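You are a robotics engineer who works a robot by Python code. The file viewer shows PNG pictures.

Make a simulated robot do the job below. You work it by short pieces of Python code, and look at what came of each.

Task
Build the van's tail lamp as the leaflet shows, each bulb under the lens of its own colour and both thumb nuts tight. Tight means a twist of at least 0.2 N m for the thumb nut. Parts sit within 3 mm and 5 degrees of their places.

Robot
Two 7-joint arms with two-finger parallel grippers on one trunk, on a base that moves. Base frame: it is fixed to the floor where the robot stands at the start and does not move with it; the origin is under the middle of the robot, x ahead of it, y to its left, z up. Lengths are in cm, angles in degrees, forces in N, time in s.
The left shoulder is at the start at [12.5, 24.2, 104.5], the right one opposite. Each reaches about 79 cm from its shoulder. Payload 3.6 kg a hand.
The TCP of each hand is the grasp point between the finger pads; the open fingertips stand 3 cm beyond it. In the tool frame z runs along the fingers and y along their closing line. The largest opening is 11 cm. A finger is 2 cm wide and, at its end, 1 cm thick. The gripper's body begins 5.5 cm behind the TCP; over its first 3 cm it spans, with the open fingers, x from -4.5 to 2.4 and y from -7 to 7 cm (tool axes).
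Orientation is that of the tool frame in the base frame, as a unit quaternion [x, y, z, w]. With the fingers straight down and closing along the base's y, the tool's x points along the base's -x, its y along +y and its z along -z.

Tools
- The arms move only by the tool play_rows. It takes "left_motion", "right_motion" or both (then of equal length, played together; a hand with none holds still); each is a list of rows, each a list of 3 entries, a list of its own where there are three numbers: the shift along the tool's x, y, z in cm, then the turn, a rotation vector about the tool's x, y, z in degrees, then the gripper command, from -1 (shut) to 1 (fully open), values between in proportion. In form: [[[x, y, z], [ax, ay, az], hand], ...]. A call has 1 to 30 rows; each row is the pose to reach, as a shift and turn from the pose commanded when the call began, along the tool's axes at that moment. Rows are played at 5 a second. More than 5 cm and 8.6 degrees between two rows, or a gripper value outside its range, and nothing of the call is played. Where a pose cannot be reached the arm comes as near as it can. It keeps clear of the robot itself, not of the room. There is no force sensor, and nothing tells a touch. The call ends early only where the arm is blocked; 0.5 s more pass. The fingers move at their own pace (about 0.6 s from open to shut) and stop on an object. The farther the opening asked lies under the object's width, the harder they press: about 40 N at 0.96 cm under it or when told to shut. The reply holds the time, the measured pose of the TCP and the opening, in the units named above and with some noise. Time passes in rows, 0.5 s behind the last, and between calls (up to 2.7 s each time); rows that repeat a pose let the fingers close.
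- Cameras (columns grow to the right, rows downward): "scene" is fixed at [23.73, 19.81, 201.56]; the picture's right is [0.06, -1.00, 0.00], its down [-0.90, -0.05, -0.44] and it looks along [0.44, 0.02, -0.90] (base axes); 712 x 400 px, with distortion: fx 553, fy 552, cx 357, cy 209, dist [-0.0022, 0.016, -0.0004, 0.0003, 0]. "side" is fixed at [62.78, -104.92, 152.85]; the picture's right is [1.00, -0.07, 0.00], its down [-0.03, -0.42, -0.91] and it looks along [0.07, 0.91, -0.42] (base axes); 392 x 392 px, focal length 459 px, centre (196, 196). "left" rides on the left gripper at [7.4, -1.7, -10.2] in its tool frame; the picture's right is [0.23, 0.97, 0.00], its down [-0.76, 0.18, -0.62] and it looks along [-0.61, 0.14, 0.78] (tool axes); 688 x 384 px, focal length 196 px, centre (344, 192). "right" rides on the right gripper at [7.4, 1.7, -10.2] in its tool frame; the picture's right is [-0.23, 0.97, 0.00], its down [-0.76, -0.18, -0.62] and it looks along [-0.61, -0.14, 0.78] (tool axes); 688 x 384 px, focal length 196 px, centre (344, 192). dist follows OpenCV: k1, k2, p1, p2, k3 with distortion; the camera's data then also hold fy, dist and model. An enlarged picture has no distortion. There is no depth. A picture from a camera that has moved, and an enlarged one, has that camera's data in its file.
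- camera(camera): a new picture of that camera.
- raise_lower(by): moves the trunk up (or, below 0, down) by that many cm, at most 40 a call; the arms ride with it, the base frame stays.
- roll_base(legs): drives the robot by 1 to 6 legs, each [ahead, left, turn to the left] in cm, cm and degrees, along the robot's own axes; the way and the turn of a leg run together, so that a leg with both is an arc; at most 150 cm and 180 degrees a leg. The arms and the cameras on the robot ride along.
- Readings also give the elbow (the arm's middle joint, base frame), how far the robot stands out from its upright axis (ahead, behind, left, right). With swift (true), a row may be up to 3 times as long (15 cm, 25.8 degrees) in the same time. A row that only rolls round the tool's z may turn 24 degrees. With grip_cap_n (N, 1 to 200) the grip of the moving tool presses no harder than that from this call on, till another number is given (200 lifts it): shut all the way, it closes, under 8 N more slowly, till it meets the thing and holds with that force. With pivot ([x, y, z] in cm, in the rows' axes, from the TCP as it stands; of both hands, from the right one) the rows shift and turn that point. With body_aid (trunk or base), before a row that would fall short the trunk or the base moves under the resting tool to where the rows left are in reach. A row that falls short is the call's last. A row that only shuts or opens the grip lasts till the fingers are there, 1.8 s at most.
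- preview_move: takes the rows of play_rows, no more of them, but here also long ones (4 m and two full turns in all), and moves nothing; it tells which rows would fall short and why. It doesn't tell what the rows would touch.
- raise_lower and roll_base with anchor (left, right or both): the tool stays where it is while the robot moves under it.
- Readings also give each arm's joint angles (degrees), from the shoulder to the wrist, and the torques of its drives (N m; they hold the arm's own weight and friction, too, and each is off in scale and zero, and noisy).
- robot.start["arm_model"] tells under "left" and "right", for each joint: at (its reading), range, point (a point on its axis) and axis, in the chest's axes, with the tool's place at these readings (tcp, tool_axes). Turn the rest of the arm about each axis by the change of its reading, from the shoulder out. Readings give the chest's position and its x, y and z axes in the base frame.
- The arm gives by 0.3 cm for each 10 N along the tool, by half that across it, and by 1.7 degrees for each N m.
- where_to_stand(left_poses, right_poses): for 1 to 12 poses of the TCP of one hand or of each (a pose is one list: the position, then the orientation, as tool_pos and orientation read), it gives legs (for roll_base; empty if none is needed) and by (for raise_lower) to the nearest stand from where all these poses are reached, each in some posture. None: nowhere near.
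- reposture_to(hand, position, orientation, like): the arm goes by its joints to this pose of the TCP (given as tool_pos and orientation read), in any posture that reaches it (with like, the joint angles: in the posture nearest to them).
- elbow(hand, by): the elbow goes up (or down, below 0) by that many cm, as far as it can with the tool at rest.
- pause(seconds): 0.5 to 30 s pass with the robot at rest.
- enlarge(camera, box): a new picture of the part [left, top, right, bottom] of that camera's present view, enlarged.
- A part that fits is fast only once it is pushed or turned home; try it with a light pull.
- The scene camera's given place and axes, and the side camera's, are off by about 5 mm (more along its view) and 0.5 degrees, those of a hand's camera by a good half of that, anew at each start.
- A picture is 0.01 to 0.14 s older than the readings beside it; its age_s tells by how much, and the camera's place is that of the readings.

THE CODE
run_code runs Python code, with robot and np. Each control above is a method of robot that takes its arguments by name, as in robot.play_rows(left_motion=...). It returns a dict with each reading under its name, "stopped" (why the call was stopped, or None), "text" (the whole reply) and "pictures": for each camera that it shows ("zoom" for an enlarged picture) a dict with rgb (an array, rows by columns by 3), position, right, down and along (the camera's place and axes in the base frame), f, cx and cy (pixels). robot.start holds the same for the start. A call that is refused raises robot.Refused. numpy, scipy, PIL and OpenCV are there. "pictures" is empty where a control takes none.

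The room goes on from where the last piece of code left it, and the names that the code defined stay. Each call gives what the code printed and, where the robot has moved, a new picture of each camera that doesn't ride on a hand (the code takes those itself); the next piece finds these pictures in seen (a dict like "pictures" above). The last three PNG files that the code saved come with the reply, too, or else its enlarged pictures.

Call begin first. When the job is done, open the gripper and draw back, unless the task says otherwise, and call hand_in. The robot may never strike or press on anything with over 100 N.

Request:
begin()

```text
The code runs in /workdir/runs/start0.
clock: 0.0
left_tool_pos: [28.52, 19.92, 118.85]
left_orientation: [-0.001, 1.0, -0.002, -0.001]
left_gripper_width: 11.0
left_joint angles: [155.6, 46.1, -70.4, 115.0, -97.5, 157.1, -156.9]
left_joint torques: [4.86, -3.92, 2.25, -6.1, -0.01, 0.0, 0.01]
left_elbow: [27.46, 44.52, 122.99]
right_tool_pos: [34.35, -5.68, 114.62]
right_orientation: [0.0, 1.0, 0.0, 0.0]
right_gripper_width: 11.0
right_joint angles: [147.6, 22.0, -75.2, 106.2, -91.8, 131.2, -132.4]
right_joint torques: [9.3, 1.3, 4.64, -4.2, 0.09, 0.01, 0.08]
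right_elbow: [35.04, -33.44, 124.59]
trunk travel left (down, up): [-16.4, 59.9]
robot x, y, heading: [0.17, -0.08, 0.2]
stands out: [42.1, 27.0, 51.8, 39.5]
chest position: [10.61, 0.02, 105.04]
chest axes: [[0.9554, 0.0, -0.2954], [0.0, 1.0, -0.0001], [0.2954, 0.0001, 0.9554]]
at 0 s; pictures: scene, side
```

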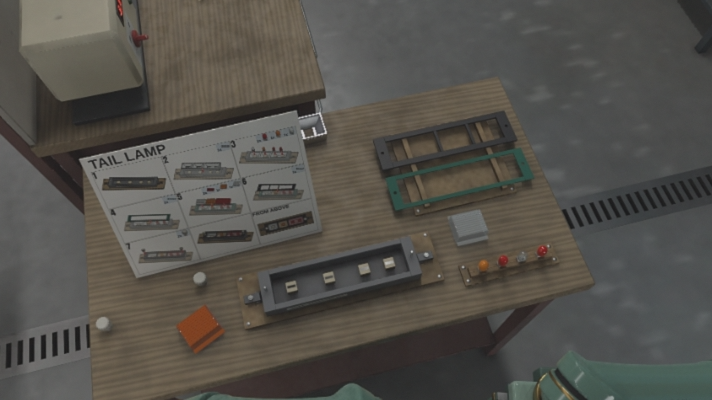

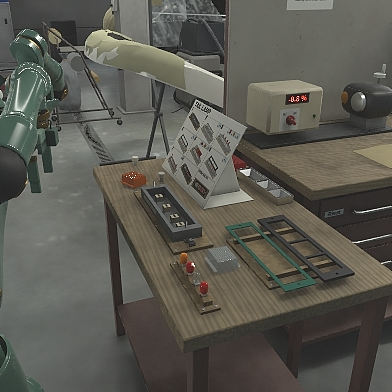

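```python
from PIL import Image
import cv2
def save(p,name): Image.fromarray(np.asarray(p['rgb']).astype(np.uint8)).save(name)
r=robot.enlarge(camera='scene',box=[70,100,330,290])
z=r['pictures']['zoom']; print(z['rgb'].shape,{k:v for k,v in z.items() if k!='rgb'})
save(z,'leaf.png')
print(robot.start.keys())
print(robot.start['arm_model'])
```

```text
(398, 712, 3) {'position': array([ 23.73,  19.81, 201.56]), 'right': array([ 0.0554, -0.9985,  0.    ]), 'down': array([-0.8951, -0.0496, -0.4431]), 'along': array([ 0.4424,  0.0245, -0.8965]), 'f': 1154.9, 'cx': 683.8, 'cy': 228.0, 'age_s': 0.067}
dict_keys(['stopped', 'text', 'clock', 'left_tool_pos', 'left_orientation', 'left_gripper_width', 'left_joint angles', 'left_joint torques', 'left_elbow', 'right_tool_pos', 'right_orientation', 'right_gripper_width', 'right_joint angles', 'right_joint torques', 'right_elbow', 'trunk travel left (down, up)', 'robot x, y, heading', 'stands out', 'chest position', 'chest axes', 'pictures', 'arm_model'])
{'left': {'at': [155.6, 46.08, -70.39, 115.02, -97.51, 157.06, -156.85], 'range': [[-66.0, 170.0], [-23.0, 147.0], [-147.0, 147.0], [2.0, 144.0], [-164.0, 164.0], [-164.0, 164.0], [-172.0, 172.0]], 'point': [[1.93, 17.36, 0.01], [1.93, 24.16, 0.01], [4.61, 30.91, 5.93], [10.79, 44.73, 21.93], [10.18, 37.56, 28.39], [7.36, 20.0, 36.59], [8.98, 19.99, 31.33]], 'axis': [[0.0, -1.0, -0.0001], [-0.9109, -0.0001, 0.4126], [-0.2862, -0.7203, -0.6319], [0.9578, -0.2327, -0.1685], [0.1443, 0.8967, -0.4184], [0.1771, 0.798, 0.576], [-0.2942, 0.0022, 0.9557]], 'slides': [False, False, False, False, False, False, False], 'tcp': [12.95, 19.96, 18.43], 'tool_axes': [[-0.9557, -0.0021, -0.2942], [-0.0014, 1.0, -0.0027], [0.2942, -0.0022, -0.9557]]}, 'right': {'at': [147.57, 21.99, -75.23, 106.24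, -91.8, 131.19, -132.41], 'range': [[-66.0, 170.0], [-23.0, 147.0], [-147.0, 147.0], [2.0, 144.0], [-164.0, 164.0], [-164.0, 164.0], [-172.0, 172.0]], 'point': [[1.93, -17.38, 0.01], [1.93, -24.18, 0.01], [6.58, -27.68, 7.34], [17.37, -33.25, 25.73], [17.28, -24.67, 30.18], [14.16, -5.76, 34.21], [15.78, -5.76, 28.95]], 'axis': [[0.0, -1.0, -0.0001], [0.8444, 0.0001, -0.5358], [0.4968, -0.3745, 0.7829], [-0.8676, -0.2364, 0.4374], [-0.1593, 0.9655, 0.2059], [-0.4637, 0.5836, -0.6666], [0.295, 0.0001, -0.9555]], 'slides': [False, False, False, False, False, False, False], 'tcp': [19.76, -5.76, 16.05], 'tool_axes': [[-0.9555, -0.0006, -0.295], [-0.0006, 1.0, -0.0001], [0.295, 0.0001, -0.9555]]}}
at 0 s; pictures: leaf.png
```

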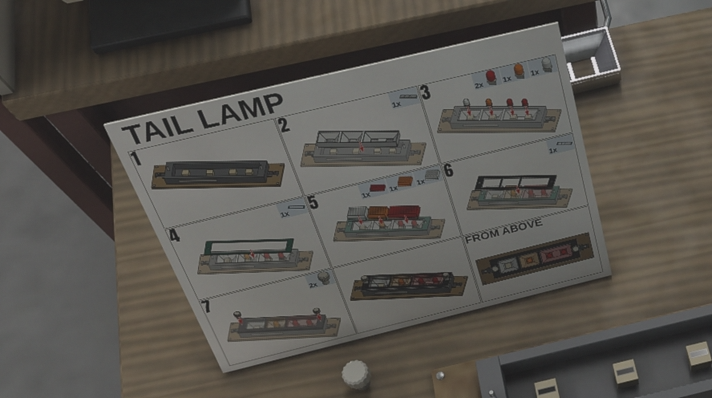

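```python
def zoom(cam,box,name=None,gain=1.0,scale=1):
    r=robot.enlarge(camera=cam,box=[int(b) for b in box]); z=r['pictures']['zoom']
    if name:
        im=np.clip(np.asarray(z['rgb']).astype(float)*gain,0,255).astype(np.uint8)
        if scale!=1: im=cv2.resize(im,None,fx=scale,fy=scale,interpolation=cv2.INTER_CUBIC)
        Image.fromarray(im).save(name)
    return z
zoom('scene',[85,135,245,225],'a.png',1.6,2)
zoom('scene',[195,115,320,185],'b.png',1.6,2)
zoom('scene',[175,170,320,252],'c.png',1.6,2)
```

```text
at 0 s; pictures: a.png, b.png, c.png
```

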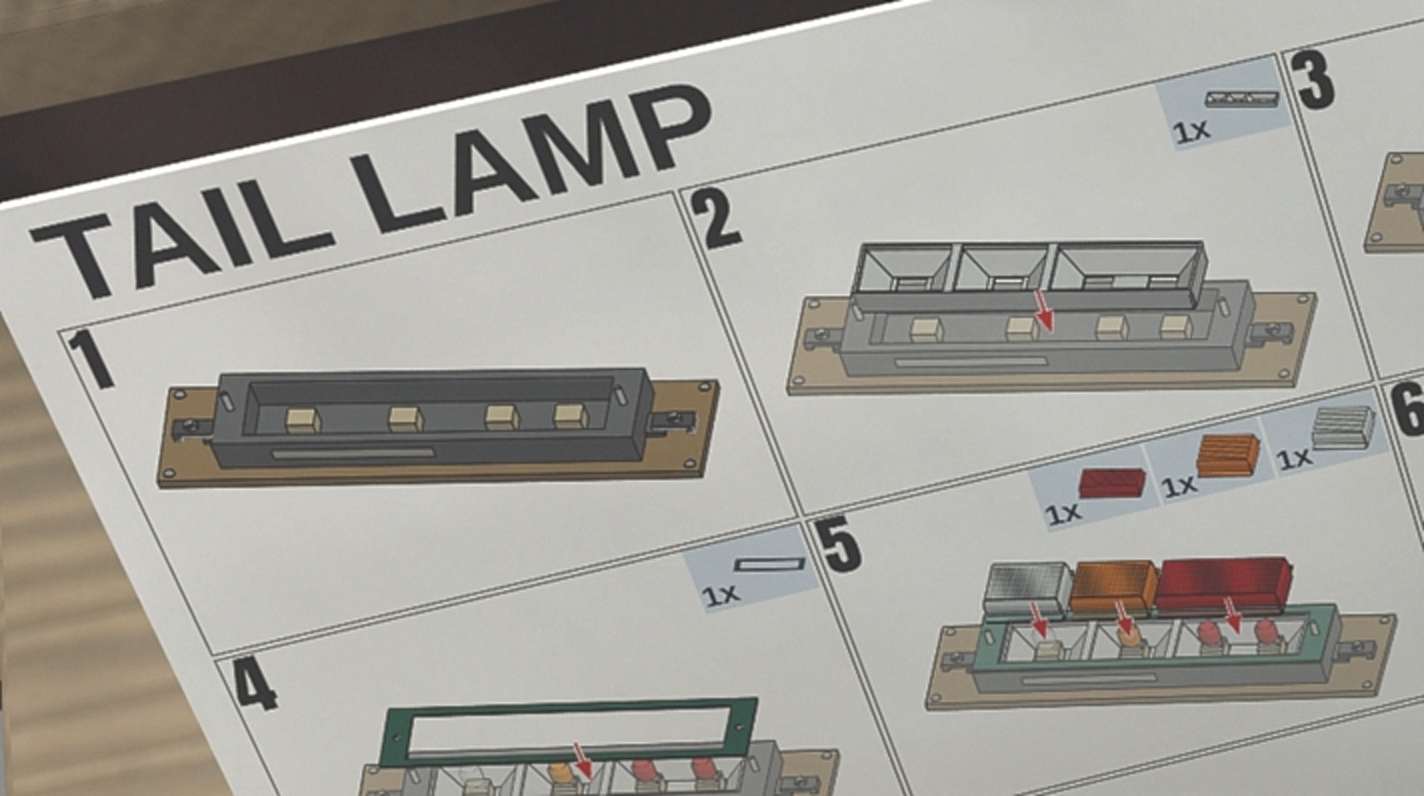

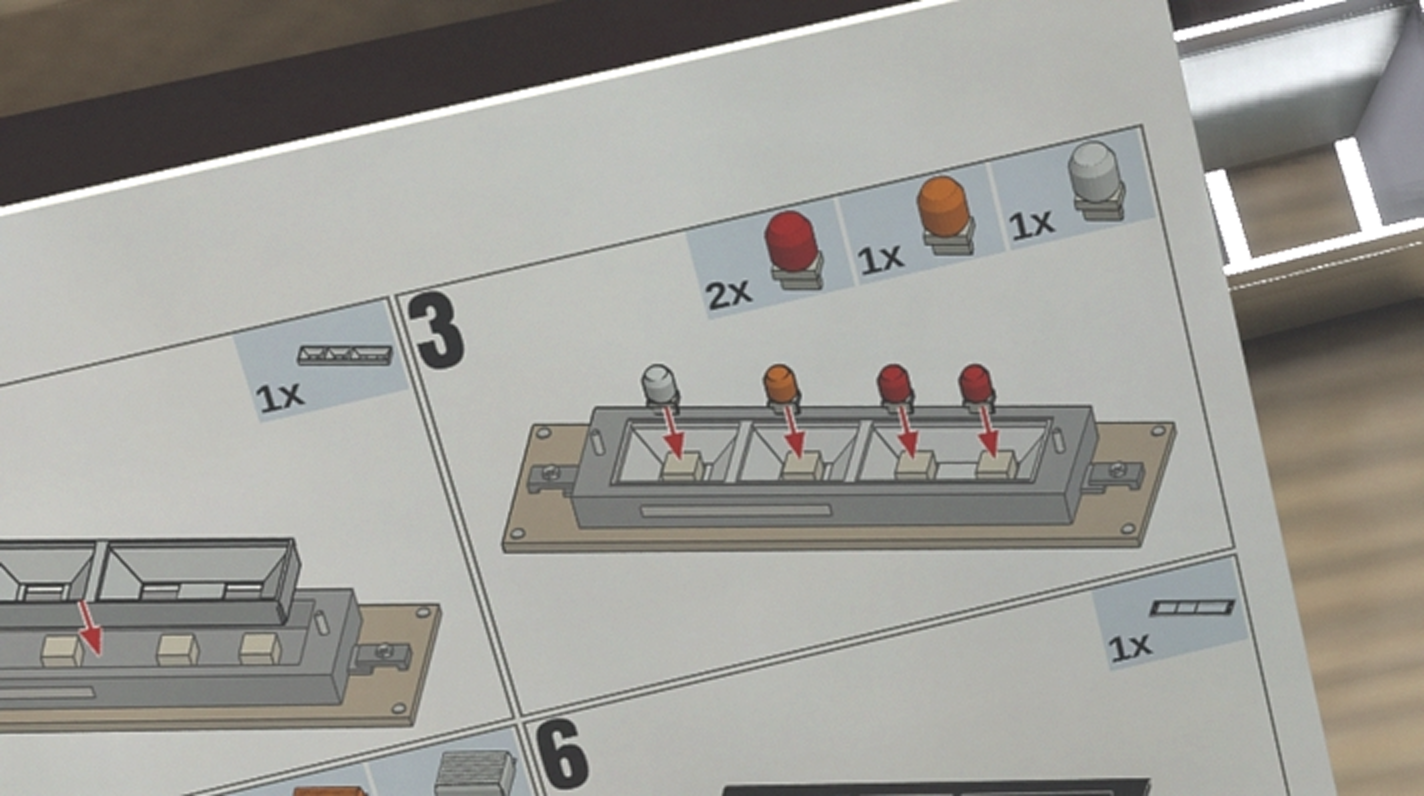

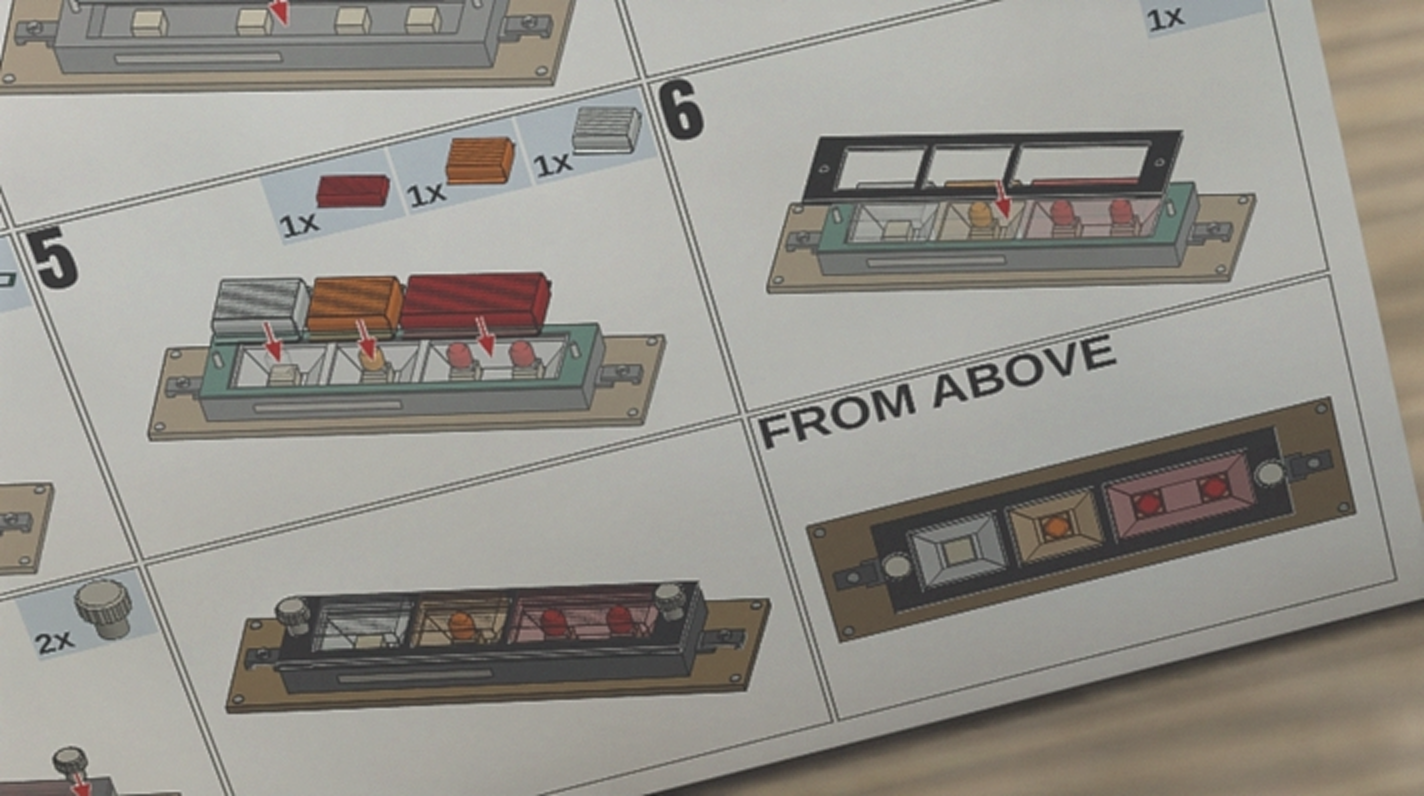

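```python
zoom('scene',[100,200,230,280],'a.png',1.6,2)
zoom('side',[90,80,310,300],'b.png',1.4,3)
zoom('scene',[225,215,455,340],'c.png',1.6,2)
```

```text
at 0 s; pictures: a.png, b.png, c.png
```

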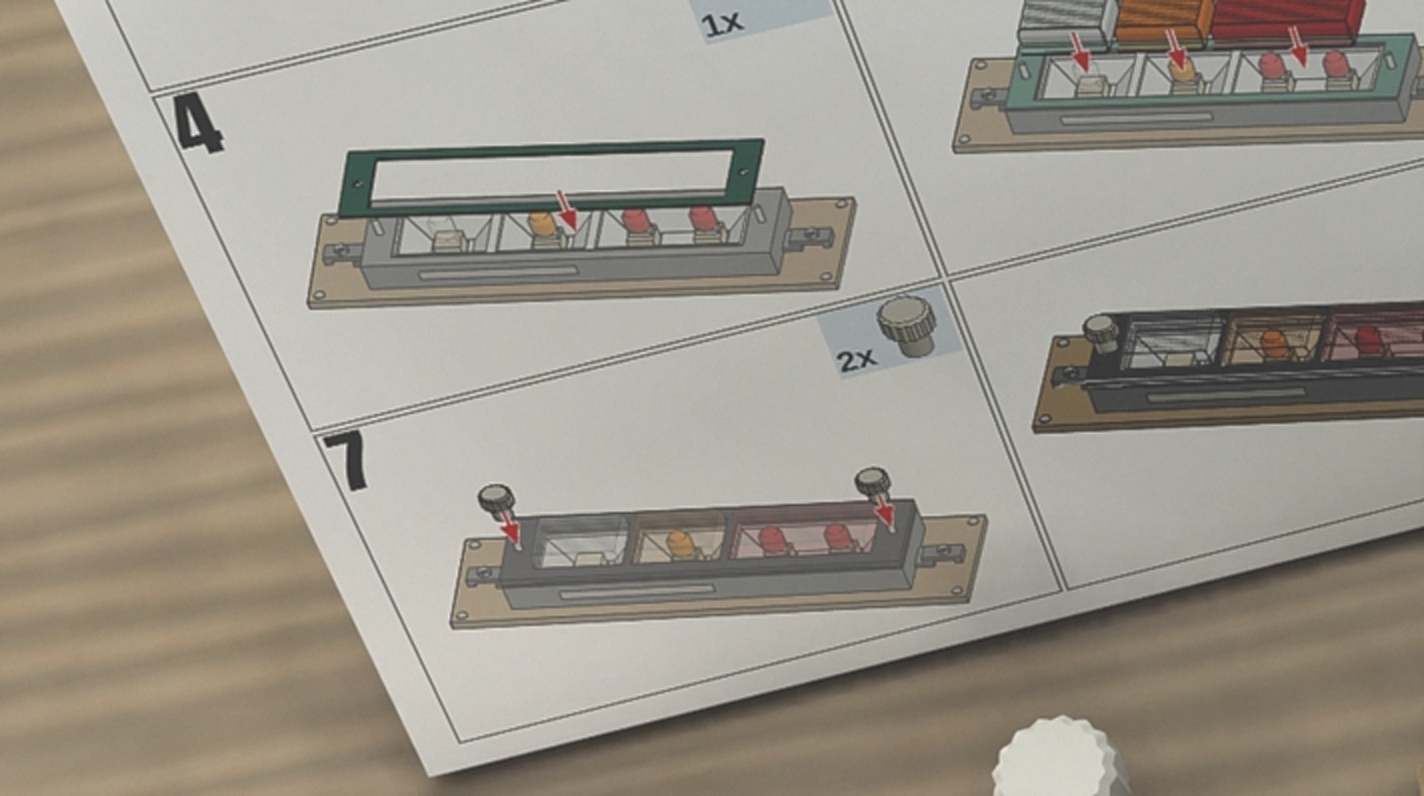

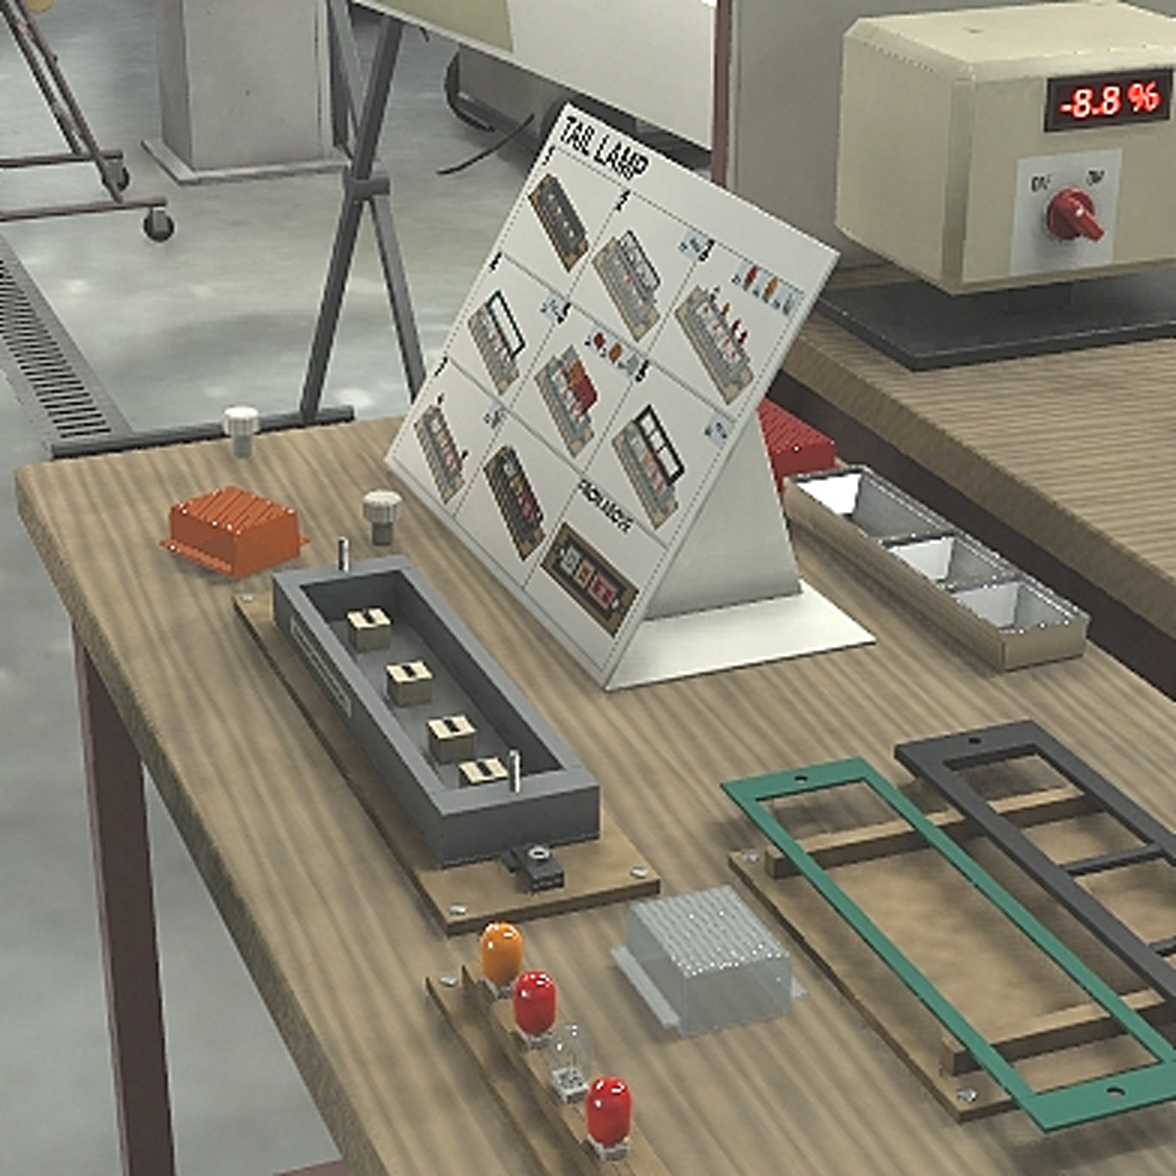

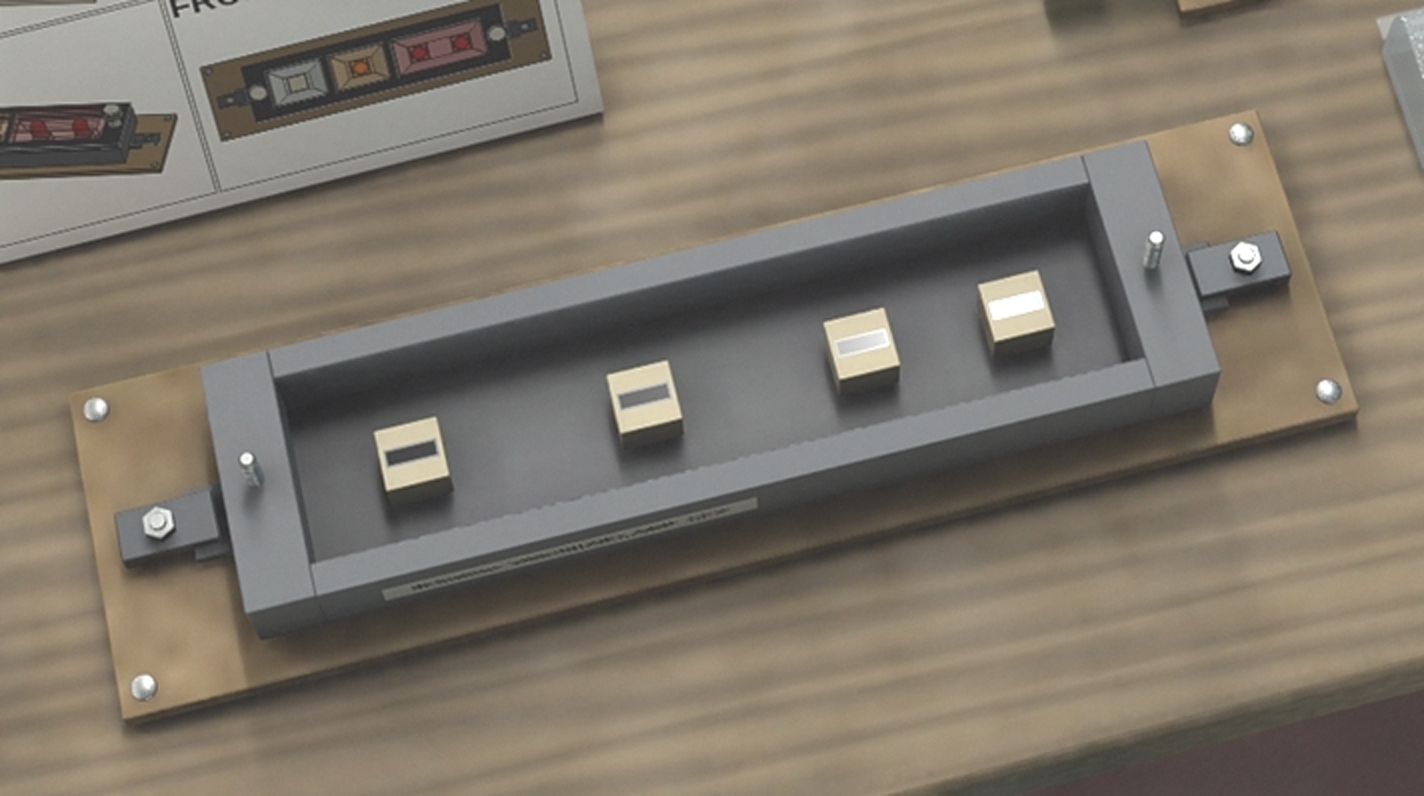

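```python
zoom('scene',[360,100,560,225],'a.png',1.6,2)
zoom('scene',[440,205,570,295],'b.png',1.6,2)
zoom('scene',[85,260,245,360],'c.png',1.6,2)
```

```text
at 0 s; pictures: a.png, b.png, c.png
```

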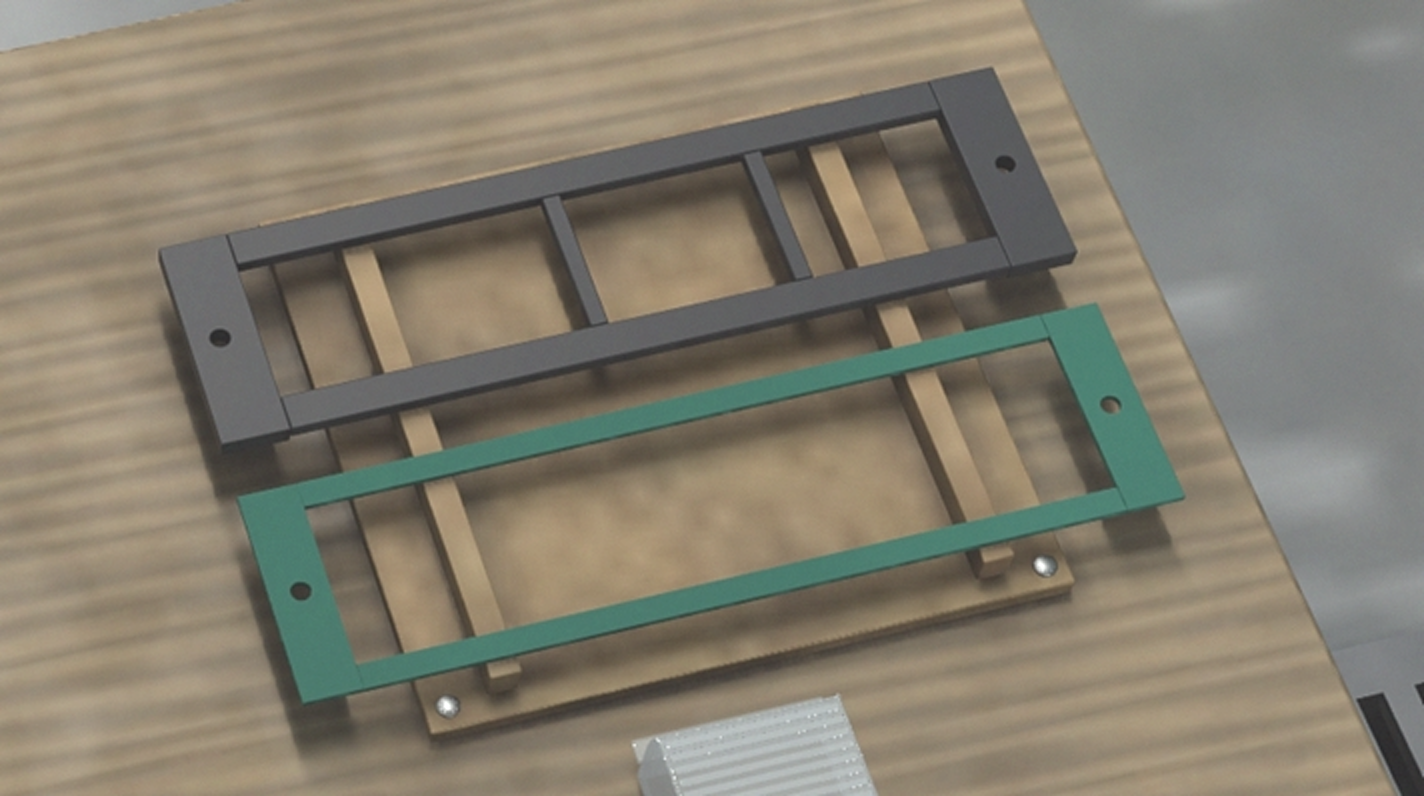

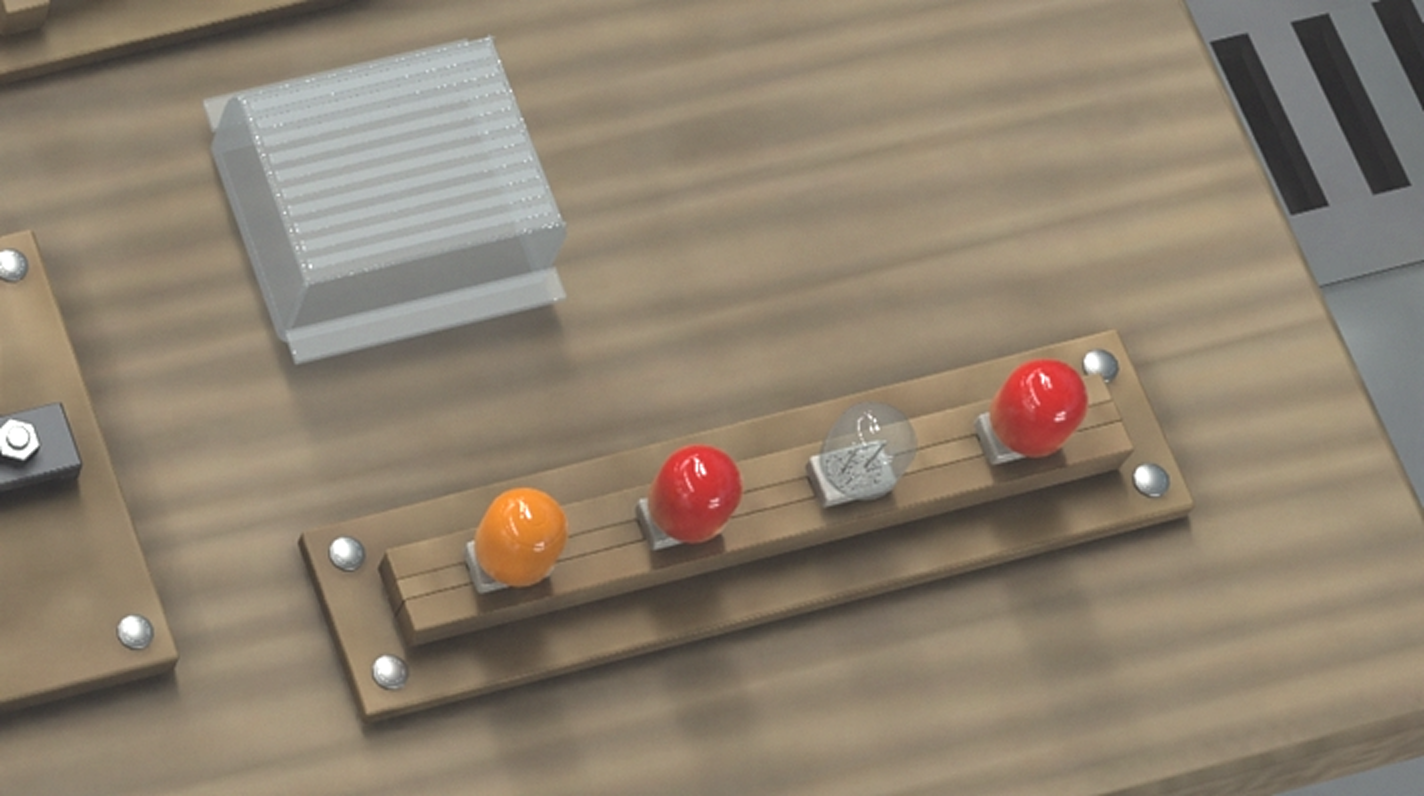

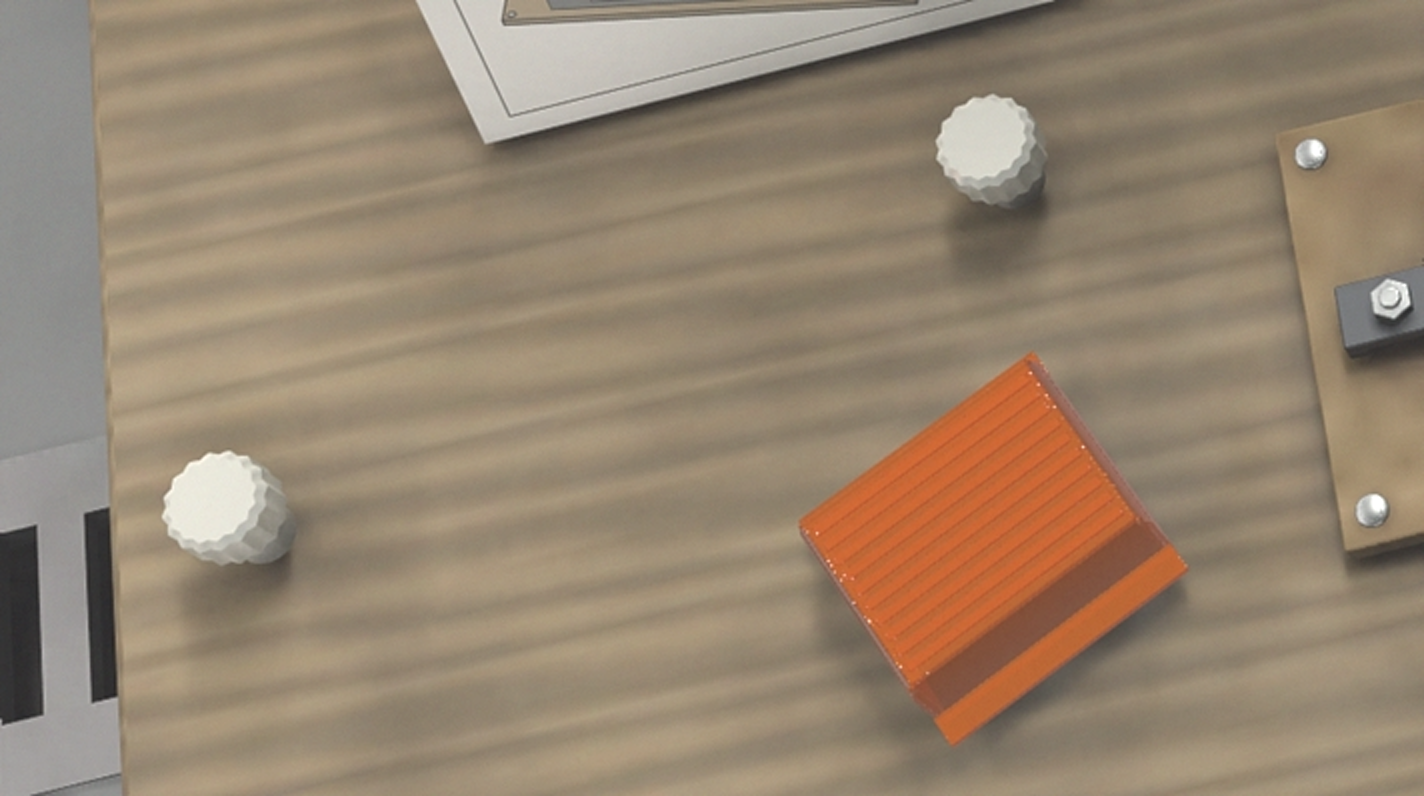

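```python
zs1=zoom('side',[215,145,305,235],'a.png',1.3,3)
zs2=zoom('scene',[280,90,370,150],'b.png',1.3,2)
l=robot.camera(camera='left')['pictures']['left']; r=robot.camera(camera='right')['pictures']['right']
im=np.vstack([l['rgb'],r['rgb']]); Image.fromarray(cv2.resize(im,None,fx=1.5,fy=1.5,interpolation=cv2.INTER_CUBIC)).save('c.png')
print({k:v for k,v in l.items() if k!='rgb'});print({k:v for k,v in r.items() if k!='rgb'})
print({k:v for k,v in robot.start['pictures']['scene'].items() if k!='rgb'})
```

```text
{'position': array([ 21.4 ,  18.27, 129.13]), 'right': array([-0.229 ,  0.9735, -0.0014]), 'down': array([0.7622, 0.1802, 0.6217]), 'along': array([ 0.6055,  0.1414, -0.7832]), 'f': 196.5, 'cx': 344.0, 'cy': 192.0, 'age_s': 0.034}
{'position': array([ 27.08,  -4.04, 124.82]), 'right': array([ 2.277e-01,  9.737e-01, -6.000e-04]), 'down': array([ 0.7615, -0.1776,  0.6233]), 'along': array([ 0.6068, -0.1424, -0.7819]), 'f': 196.5, 'cx': 344.0, 'cy': 192.0, 'age_s': 0.032}
{'position': array([ 23.73,  19.81, 201.56]), 'right': array([ 0.0554, -0.9985,  0.    ]), 'down': array([-0.8951, -0.0496, -0.4431]), 'along': array([ 0.4424,  0.0245, -0.8965]), 'f': 553.0, 'cx': 357.0, 'cy': 209.0, 'fy': 552.0, 'dist': array([-0.0022,  0.016 , -0.0004,  0.0003,  0.    ]), 'model': 'radial', 'age_s': 0.067}
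at 0 s; pictures: a.png, b.png, c.png
```

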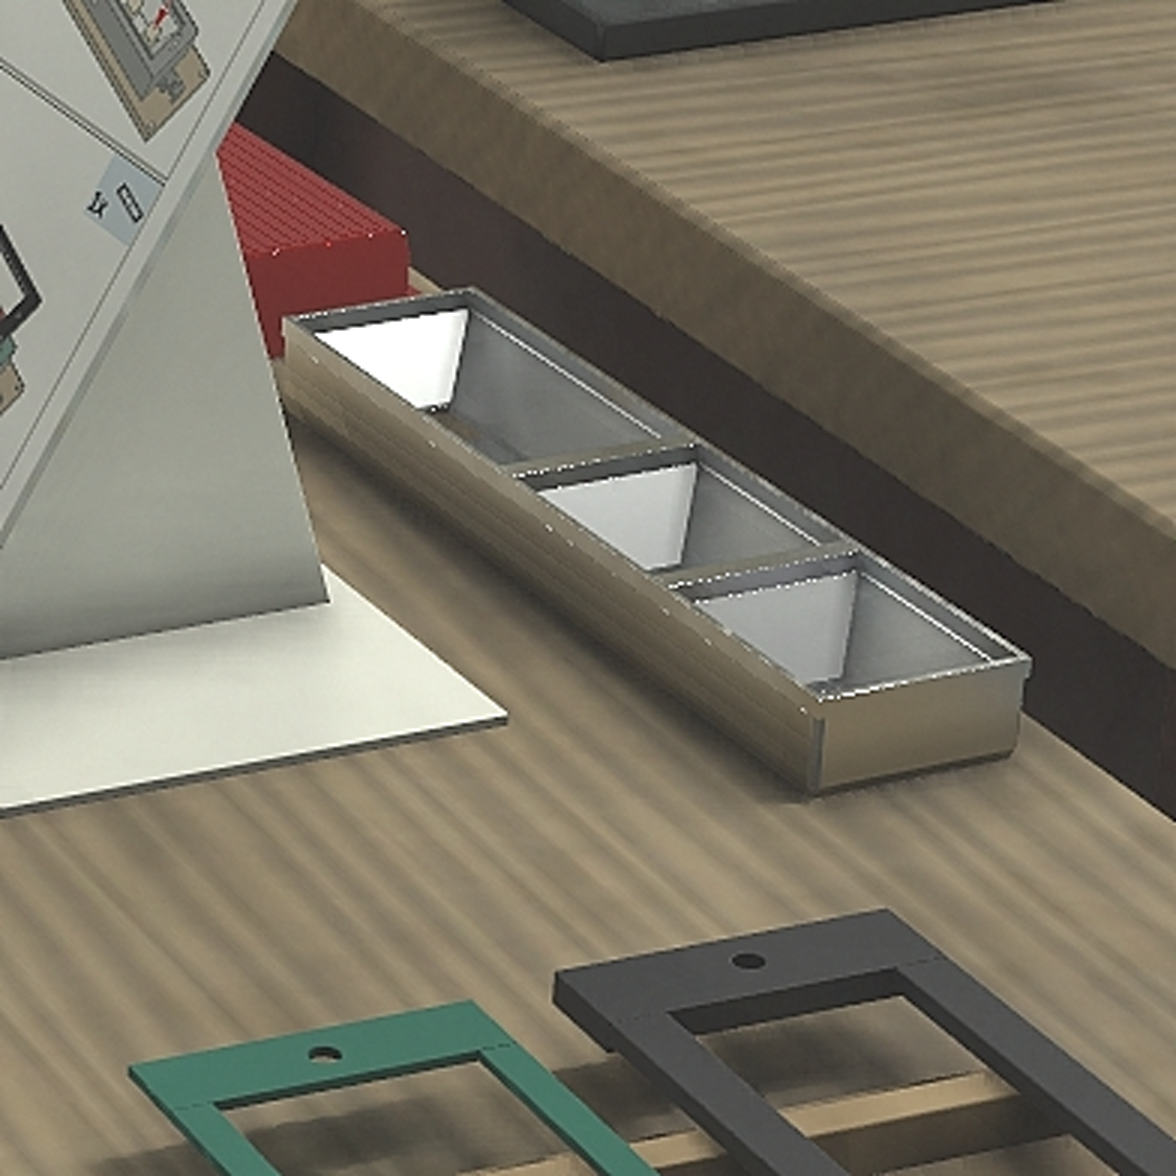

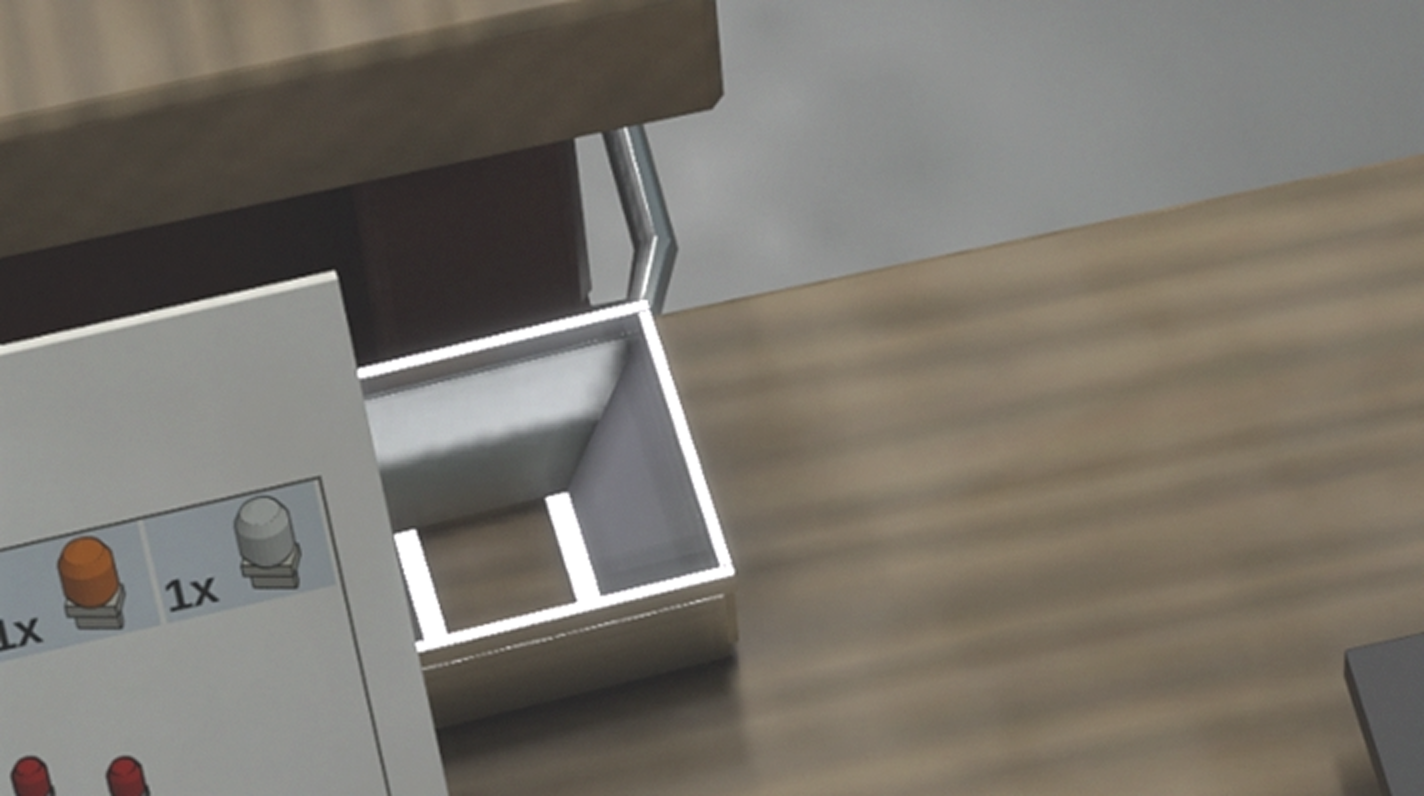

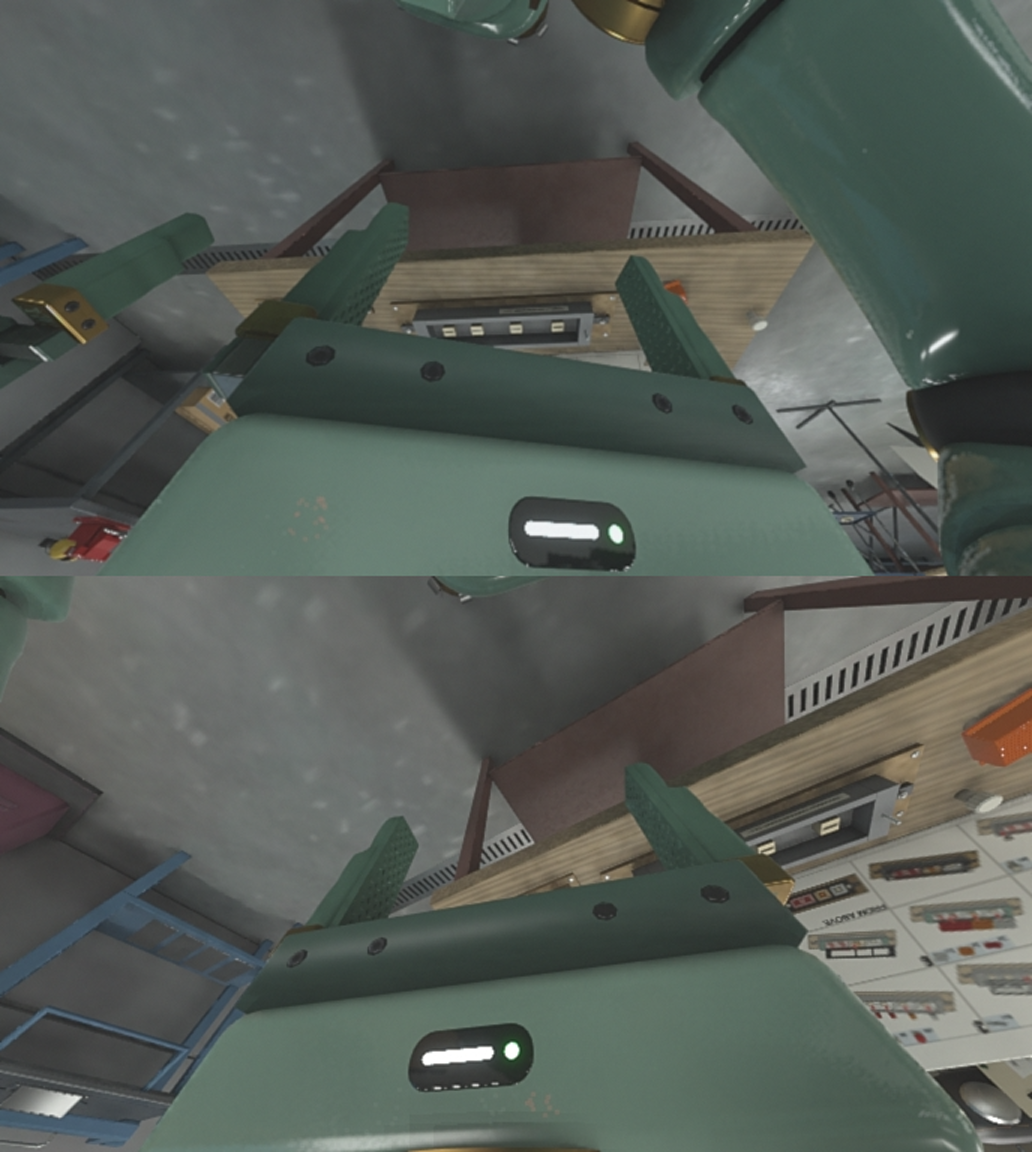

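```python
from scipy.spatial.transform import Rotation as Rot
np.set_printoptions(precision=2,suppress=True,linewidth=160)
Z={}
def zoom(cam,box,name=None,gain=1.0,scale=1,key=None):
    r=robot.enlarge(camera=cam,box=[int(round(b)) for b in box]); z=dict(r['pictures']['zoom']); z['scale']=scale; z['cam']=cam; z['reply']={k:v for k,v in r.items() if k not in('pictures','text')}
    im=np.clip(np.asarray(z['rgb']).astype(float)*gain,0,255).astype(np.uint8)
    if scale!=1: im=cv2.resize(im,None,fx=scale,fy=scale,interpolation=cv2.INTER_CUBIC)
    z['im']=im
    if name: Image.fromarray(im).save(name)
    Z[key or name]=z
    return z
def ray(z,u,v):
    s=z.get('scale',1)
    x=((u+.5)/s-z['cx'])/z['f']; y=((v+.5)/s-z['cy'])/z.get('fy',z['f'])
    d=np.array(z['along'])+x*np.array(z['right'])+y*np.array(z['down'])
    return np.array(z['position'],float),d/np.linalg.norm(d)
def onz(z,u,v,h):
    o,d=ray(z,u,v); return o+d*(h-o[2])/d[2]
def proj(z,P):
    s=z.get('scale',1); q=np.asarray(P,float)-z['position']; w=q@z['along']
    return np.stack([(z['cx']+z['f']*(q@z['right'])/w)*s-.5,(z['cy']+z.get('fy',z['f'])*(q@z['down'])/w)*s-.5],-1)
def tri(*rs):
    A=np.zeros((3,3));b=np.zeros(3)
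    for o,d in rs:
        M=np.eye(3)-np.outer(d,d);A+=M;b+=M@o
    P=np.linalg.solve(A,b)
    return P,[round(float(np.linalg.norm(np.cross(P-o,d))),2) for o,d in rs]
zoom('scene',[225,215,455,340],None,1.6,2,key='H')
zoom('side',[125,170,225,270],'a.png',1.3,3,key='Hs')
zoom('side',[160,215,320,330],'b.png',1.3,3,key='Gs')
zoom('scene',[360,100,560,225],None,1.6,2,key='G')
zoom('scene',[440,205,570,295],None,1.6,2,key='B')
zoom('scene',[85,260,245,360],None,1.6,2,key='N')
zoom('side',[215,145,305,235],None,1.3,3,key='Rs')
zoom('scene',[280,90,370,150],None,1.3,2,key='R')
zoom('side',[90,80,310,300],None,1.4,3,key='As')
zoom('scene',[70,100,330,290],None,key='L')
```

```text
at 0 s; pictures: a.png, b.png
```

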